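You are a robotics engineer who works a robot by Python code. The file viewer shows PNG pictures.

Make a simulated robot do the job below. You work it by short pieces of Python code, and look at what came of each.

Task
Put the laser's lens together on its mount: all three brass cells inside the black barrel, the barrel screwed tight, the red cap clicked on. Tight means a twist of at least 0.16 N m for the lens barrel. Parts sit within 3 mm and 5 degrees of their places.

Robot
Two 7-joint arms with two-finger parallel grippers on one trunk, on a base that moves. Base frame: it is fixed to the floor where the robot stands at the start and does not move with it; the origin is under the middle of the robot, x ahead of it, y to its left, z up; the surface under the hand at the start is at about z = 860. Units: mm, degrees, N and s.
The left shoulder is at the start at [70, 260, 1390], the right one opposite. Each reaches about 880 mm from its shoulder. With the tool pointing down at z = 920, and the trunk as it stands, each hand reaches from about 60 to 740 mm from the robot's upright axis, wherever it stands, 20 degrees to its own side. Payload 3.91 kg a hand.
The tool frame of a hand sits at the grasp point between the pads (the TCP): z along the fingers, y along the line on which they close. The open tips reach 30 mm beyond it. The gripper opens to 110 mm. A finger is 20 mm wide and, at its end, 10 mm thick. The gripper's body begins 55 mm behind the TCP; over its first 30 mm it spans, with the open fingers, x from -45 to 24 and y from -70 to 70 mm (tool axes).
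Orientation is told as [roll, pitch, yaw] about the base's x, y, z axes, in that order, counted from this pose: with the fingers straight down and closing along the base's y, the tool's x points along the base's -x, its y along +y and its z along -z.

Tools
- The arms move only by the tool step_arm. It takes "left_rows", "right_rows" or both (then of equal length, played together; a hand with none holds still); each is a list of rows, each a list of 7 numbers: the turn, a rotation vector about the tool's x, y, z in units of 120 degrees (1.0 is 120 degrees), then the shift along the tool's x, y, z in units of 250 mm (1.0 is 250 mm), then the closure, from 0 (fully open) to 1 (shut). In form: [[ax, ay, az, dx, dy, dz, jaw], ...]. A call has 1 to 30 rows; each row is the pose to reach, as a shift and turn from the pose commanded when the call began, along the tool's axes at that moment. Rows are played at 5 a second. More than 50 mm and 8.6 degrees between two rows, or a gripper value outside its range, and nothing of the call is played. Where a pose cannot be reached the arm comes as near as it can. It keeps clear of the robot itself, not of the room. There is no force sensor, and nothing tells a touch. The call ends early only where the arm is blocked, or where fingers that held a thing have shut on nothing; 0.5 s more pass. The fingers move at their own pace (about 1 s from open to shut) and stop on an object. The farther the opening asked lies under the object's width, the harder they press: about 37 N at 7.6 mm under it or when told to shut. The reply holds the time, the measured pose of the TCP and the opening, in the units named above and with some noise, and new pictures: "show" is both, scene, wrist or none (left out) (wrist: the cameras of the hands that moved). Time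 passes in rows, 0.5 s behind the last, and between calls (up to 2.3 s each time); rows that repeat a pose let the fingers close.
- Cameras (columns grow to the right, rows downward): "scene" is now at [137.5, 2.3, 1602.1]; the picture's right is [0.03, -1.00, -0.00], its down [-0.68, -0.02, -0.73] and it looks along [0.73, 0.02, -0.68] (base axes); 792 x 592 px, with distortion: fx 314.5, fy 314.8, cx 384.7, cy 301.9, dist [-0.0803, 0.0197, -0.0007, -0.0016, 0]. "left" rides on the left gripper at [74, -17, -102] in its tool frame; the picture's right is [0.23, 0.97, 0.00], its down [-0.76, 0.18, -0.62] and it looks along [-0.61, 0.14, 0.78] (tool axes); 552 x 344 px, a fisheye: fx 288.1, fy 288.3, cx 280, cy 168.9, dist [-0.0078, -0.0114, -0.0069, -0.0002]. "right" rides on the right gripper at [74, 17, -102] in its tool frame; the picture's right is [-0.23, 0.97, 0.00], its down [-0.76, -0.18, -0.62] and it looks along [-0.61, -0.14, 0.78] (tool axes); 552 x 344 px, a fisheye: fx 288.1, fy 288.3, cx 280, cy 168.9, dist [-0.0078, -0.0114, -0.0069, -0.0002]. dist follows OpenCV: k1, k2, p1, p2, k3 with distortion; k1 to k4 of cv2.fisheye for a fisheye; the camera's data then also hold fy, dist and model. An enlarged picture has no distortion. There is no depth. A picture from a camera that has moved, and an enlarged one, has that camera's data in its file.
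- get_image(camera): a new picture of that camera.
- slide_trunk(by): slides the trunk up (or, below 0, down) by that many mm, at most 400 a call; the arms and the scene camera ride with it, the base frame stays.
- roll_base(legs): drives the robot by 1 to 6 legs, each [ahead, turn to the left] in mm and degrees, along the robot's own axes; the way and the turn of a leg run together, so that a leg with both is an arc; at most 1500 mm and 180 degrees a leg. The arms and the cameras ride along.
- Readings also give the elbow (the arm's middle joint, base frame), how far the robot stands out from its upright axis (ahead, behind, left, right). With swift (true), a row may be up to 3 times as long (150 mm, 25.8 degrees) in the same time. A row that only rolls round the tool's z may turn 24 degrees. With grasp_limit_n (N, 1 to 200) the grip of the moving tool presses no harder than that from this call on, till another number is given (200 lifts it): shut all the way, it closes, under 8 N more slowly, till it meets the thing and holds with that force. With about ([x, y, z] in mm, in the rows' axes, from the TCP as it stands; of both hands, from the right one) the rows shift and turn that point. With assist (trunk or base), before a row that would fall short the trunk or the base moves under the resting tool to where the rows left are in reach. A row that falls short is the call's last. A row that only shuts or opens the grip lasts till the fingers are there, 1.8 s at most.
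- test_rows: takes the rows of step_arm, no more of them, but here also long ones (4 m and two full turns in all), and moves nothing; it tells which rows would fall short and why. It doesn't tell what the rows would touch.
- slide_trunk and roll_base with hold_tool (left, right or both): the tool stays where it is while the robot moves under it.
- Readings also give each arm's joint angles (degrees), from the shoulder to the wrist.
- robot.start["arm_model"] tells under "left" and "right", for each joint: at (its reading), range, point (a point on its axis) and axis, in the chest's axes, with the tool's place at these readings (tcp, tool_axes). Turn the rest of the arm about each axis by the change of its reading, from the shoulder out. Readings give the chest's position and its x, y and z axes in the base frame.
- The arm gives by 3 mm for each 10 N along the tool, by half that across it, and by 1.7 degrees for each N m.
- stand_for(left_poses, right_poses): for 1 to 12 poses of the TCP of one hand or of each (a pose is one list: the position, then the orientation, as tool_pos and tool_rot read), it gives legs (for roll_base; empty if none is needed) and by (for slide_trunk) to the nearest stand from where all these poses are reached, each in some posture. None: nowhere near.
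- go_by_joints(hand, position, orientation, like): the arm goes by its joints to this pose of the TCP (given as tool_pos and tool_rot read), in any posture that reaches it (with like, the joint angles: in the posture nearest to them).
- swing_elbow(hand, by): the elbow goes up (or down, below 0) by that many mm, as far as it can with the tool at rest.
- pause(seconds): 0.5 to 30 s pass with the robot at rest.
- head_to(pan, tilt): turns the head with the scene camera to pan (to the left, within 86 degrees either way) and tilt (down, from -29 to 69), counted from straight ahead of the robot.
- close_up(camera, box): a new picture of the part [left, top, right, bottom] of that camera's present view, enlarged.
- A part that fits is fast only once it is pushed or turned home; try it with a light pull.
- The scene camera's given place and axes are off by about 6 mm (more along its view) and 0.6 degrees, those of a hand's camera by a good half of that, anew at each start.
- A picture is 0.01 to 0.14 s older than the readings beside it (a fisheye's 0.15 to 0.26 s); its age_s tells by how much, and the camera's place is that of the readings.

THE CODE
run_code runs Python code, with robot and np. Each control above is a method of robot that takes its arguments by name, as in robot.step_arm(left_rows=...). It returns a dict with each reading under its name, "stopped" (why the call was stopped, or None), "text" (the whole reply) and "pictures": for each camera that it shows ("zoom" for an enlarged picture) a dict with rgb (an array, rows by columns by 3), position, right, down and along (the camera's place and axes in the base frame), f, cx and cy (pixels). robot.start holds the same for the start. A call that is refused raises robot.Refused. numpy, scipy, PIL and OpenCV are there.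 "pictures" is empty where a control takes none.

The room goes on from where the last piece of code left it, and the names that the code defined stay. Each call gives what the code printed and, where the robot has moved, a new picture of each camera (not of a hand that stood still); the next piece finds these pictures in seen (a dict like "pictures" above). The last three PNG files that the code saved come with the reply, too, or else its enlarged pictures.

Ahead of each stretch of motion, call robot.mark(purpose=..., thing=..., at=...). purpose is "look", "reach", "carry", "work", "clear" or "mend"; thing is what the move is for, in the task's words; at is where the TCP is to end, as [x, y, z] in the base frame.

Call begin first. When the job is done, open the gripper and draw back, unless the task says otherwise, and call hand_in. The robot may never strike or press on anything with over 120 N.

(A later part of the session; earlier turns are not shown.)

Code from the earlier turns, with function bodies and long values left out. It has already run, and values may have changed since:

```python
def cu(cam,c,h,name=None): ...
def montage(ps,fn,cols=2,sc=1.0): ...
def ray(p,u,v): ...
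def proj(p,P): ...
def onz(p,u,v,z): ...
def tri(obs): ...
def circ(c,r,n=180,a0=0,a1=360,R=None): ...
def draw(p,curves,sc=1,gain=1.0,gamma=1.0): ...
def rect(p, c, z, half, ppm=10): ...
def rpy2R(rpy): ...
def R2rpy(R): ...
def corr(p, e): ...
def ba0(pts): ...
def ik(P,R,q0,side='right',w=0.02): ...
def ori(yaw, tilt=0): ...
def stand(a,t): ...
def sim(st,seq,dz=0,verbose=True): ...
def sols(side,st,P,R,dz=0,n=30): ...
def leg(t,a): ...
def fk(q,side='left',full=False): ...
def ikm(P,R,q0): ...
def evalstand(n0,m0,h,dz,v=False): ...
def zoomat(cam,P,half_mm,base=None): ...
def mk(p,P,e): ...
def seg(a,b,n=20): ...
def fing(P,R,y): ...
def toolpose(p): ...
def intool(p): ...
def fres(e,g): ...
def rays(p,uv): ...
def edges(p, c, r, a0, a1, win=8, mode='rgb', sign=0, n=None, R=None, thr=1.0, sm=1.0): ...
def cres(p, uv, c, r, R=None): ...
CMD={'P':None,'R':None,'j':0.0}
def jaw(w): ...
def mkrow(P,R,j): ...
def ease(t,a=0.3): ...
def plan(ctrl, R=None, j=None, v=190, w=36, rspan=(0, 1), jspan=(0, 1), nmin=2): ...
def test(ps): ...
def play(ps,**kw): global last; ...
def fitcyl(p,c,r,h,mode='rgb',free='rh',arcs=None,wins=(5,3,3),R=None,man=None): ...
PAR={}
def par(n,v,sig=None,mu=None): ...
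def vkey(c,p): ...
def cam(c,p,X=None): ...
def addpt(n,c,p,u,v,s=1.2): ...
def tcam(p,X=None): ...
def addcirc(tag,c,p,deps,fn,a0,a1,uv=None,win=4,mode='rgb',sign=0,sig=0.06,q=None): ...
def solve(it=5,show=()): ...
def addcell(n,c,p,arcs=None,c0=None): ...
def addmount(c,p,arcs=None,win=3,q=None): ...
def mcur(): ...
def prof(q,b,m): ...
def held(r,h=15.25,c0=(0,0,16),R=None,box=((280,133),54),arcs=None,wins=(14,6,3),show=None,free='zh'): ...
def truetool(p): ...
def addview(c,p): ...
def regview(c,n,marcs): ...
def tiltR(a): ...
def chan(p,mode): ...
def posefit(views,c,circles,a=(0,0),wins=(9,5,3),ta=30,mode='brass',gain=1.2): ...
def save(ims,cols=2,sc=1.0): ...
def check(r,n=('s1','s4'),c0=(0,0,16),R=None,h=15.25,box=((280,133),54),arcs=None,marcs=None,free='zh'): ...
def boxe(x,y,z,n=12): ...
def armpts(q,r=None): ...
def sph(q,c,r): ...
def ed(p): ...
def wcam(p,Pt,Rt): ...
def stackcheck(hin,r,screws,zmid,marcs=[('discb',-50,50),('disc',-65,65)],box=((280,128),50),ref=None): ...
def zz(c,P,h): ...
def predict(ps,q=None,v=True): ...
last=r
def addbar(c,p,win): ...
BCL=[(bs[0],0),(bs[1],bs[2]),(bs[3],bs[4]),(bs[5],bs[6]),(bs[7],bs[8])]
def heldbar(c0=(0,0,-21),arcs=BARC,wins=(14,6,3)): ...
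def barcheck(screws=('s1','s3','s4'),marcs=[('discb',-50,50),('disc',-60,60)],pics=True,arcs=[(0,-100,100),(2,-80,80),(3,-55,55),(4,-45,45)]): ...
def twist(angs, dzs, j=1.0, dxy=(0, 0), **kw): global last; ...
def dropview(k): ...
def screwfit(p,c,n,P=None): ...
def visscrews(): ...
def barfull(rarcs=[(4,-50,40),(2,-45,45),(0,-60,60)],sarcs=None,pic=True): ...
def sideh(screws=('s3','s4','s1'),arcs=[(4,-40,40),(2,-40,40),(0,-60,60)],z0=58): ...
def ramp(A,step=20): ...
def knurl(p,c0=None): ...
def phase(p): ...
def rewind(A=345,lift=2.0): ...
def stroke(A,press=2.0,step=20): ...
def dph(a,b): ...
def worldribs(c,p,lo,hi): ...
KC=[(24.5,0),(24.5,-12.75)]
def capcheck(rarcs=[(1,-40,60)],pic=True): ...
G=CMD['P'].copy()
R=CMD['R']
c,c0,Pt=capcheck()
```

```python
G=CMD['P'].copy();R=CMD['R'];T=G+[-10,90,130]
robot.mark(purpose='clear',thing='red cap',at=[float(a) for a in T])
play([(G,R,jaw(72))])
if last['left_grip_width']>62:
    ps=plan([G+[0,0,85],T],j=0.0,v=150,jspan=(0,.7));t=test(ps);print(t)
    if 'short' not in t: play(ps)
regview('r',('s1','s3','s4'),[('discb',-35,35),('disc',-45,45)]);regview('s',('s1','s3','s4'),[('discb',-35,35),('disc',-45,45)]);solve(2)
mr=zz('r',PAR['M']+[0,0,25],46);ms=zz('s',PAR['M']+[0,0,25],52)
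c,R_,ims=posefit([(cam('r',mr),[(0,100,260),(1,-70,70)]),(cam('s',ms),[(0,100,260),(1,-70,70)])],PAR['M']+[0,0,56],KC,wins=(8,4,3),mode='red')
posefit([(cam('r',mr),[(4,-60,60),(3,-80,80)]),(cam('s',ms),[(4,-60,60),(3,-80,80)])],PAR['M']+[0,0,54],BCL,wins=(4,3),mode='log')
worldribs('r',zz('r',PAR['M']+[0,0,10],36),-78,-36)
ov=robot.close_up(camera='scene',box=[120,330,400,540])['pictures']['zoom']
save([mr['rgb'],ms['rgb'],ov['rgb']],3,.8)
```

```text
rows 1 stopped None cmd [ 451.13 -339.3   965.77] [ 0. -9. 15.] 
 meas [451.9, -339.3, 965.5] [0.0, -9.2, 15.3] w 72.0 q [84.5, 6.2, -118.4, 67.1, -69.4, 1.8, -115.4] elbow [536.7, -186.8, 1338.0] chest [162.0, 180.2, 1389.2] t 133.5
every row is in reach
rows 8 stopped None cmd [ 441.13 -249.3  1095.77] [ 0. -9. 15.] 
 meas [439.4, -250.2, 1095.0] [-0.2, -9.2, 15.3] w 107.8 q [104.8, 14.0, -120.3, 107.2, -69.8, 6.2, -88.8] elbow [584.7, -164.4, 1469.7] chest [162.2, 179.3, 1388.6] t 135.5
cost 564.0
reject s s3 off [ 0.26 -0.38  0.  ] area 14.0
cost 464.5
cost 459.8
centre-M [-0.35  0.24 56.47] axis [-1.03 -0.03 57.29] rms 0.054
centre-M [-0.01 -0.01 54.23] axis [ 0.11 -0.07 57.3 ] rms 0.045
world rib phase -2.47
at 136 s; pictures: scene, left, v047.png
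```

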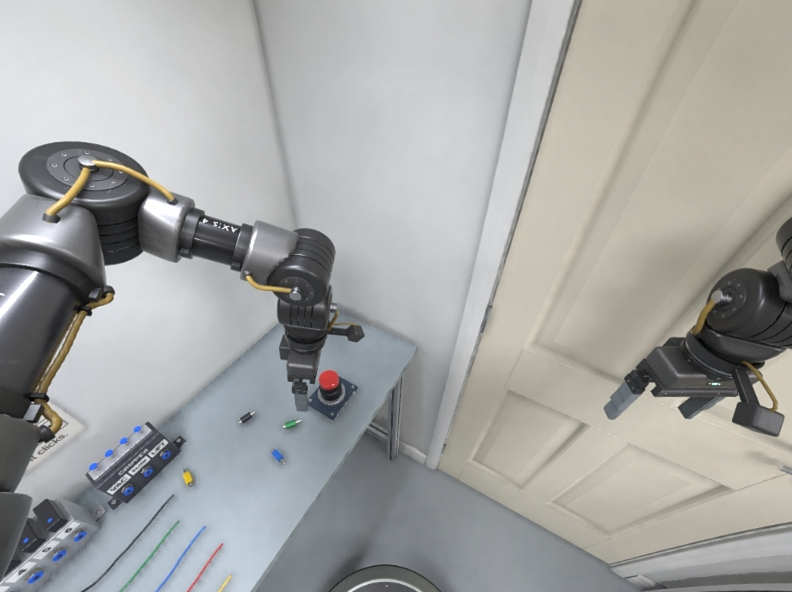

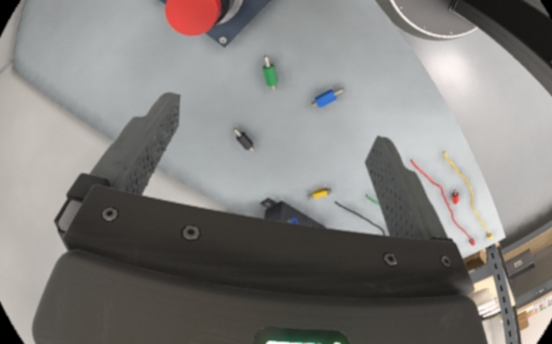

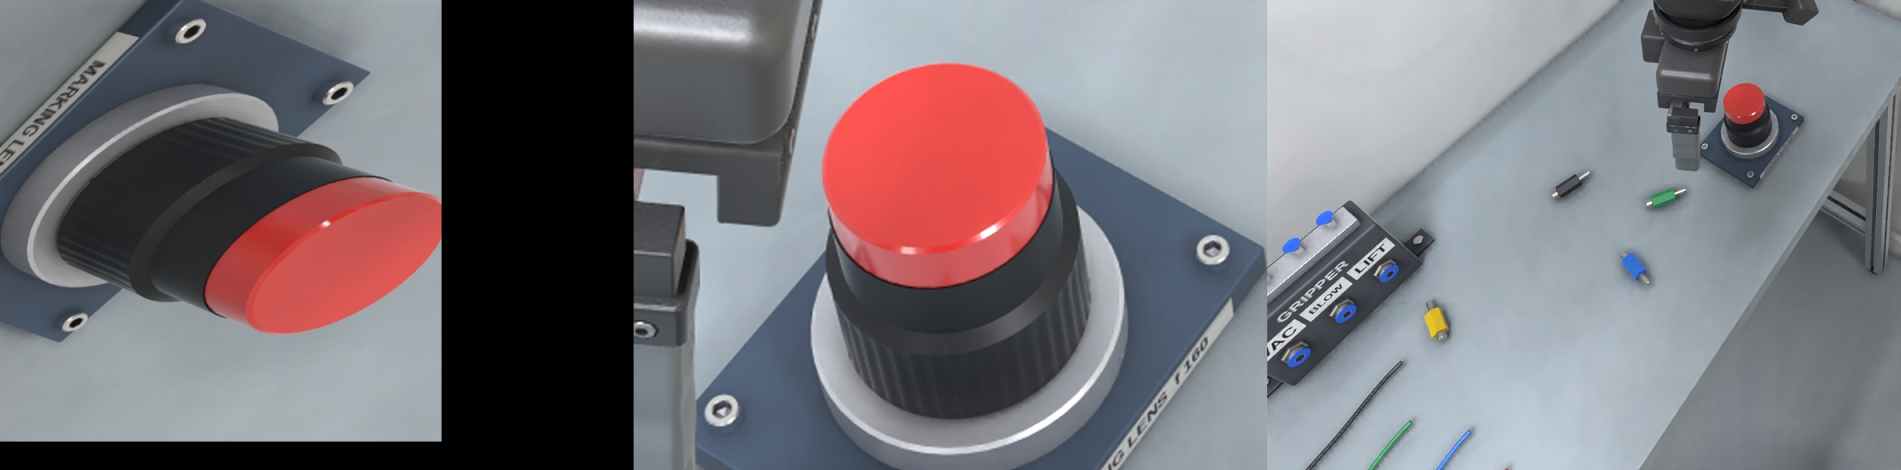

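Request:
hand_in()

```text
Handed in.
```

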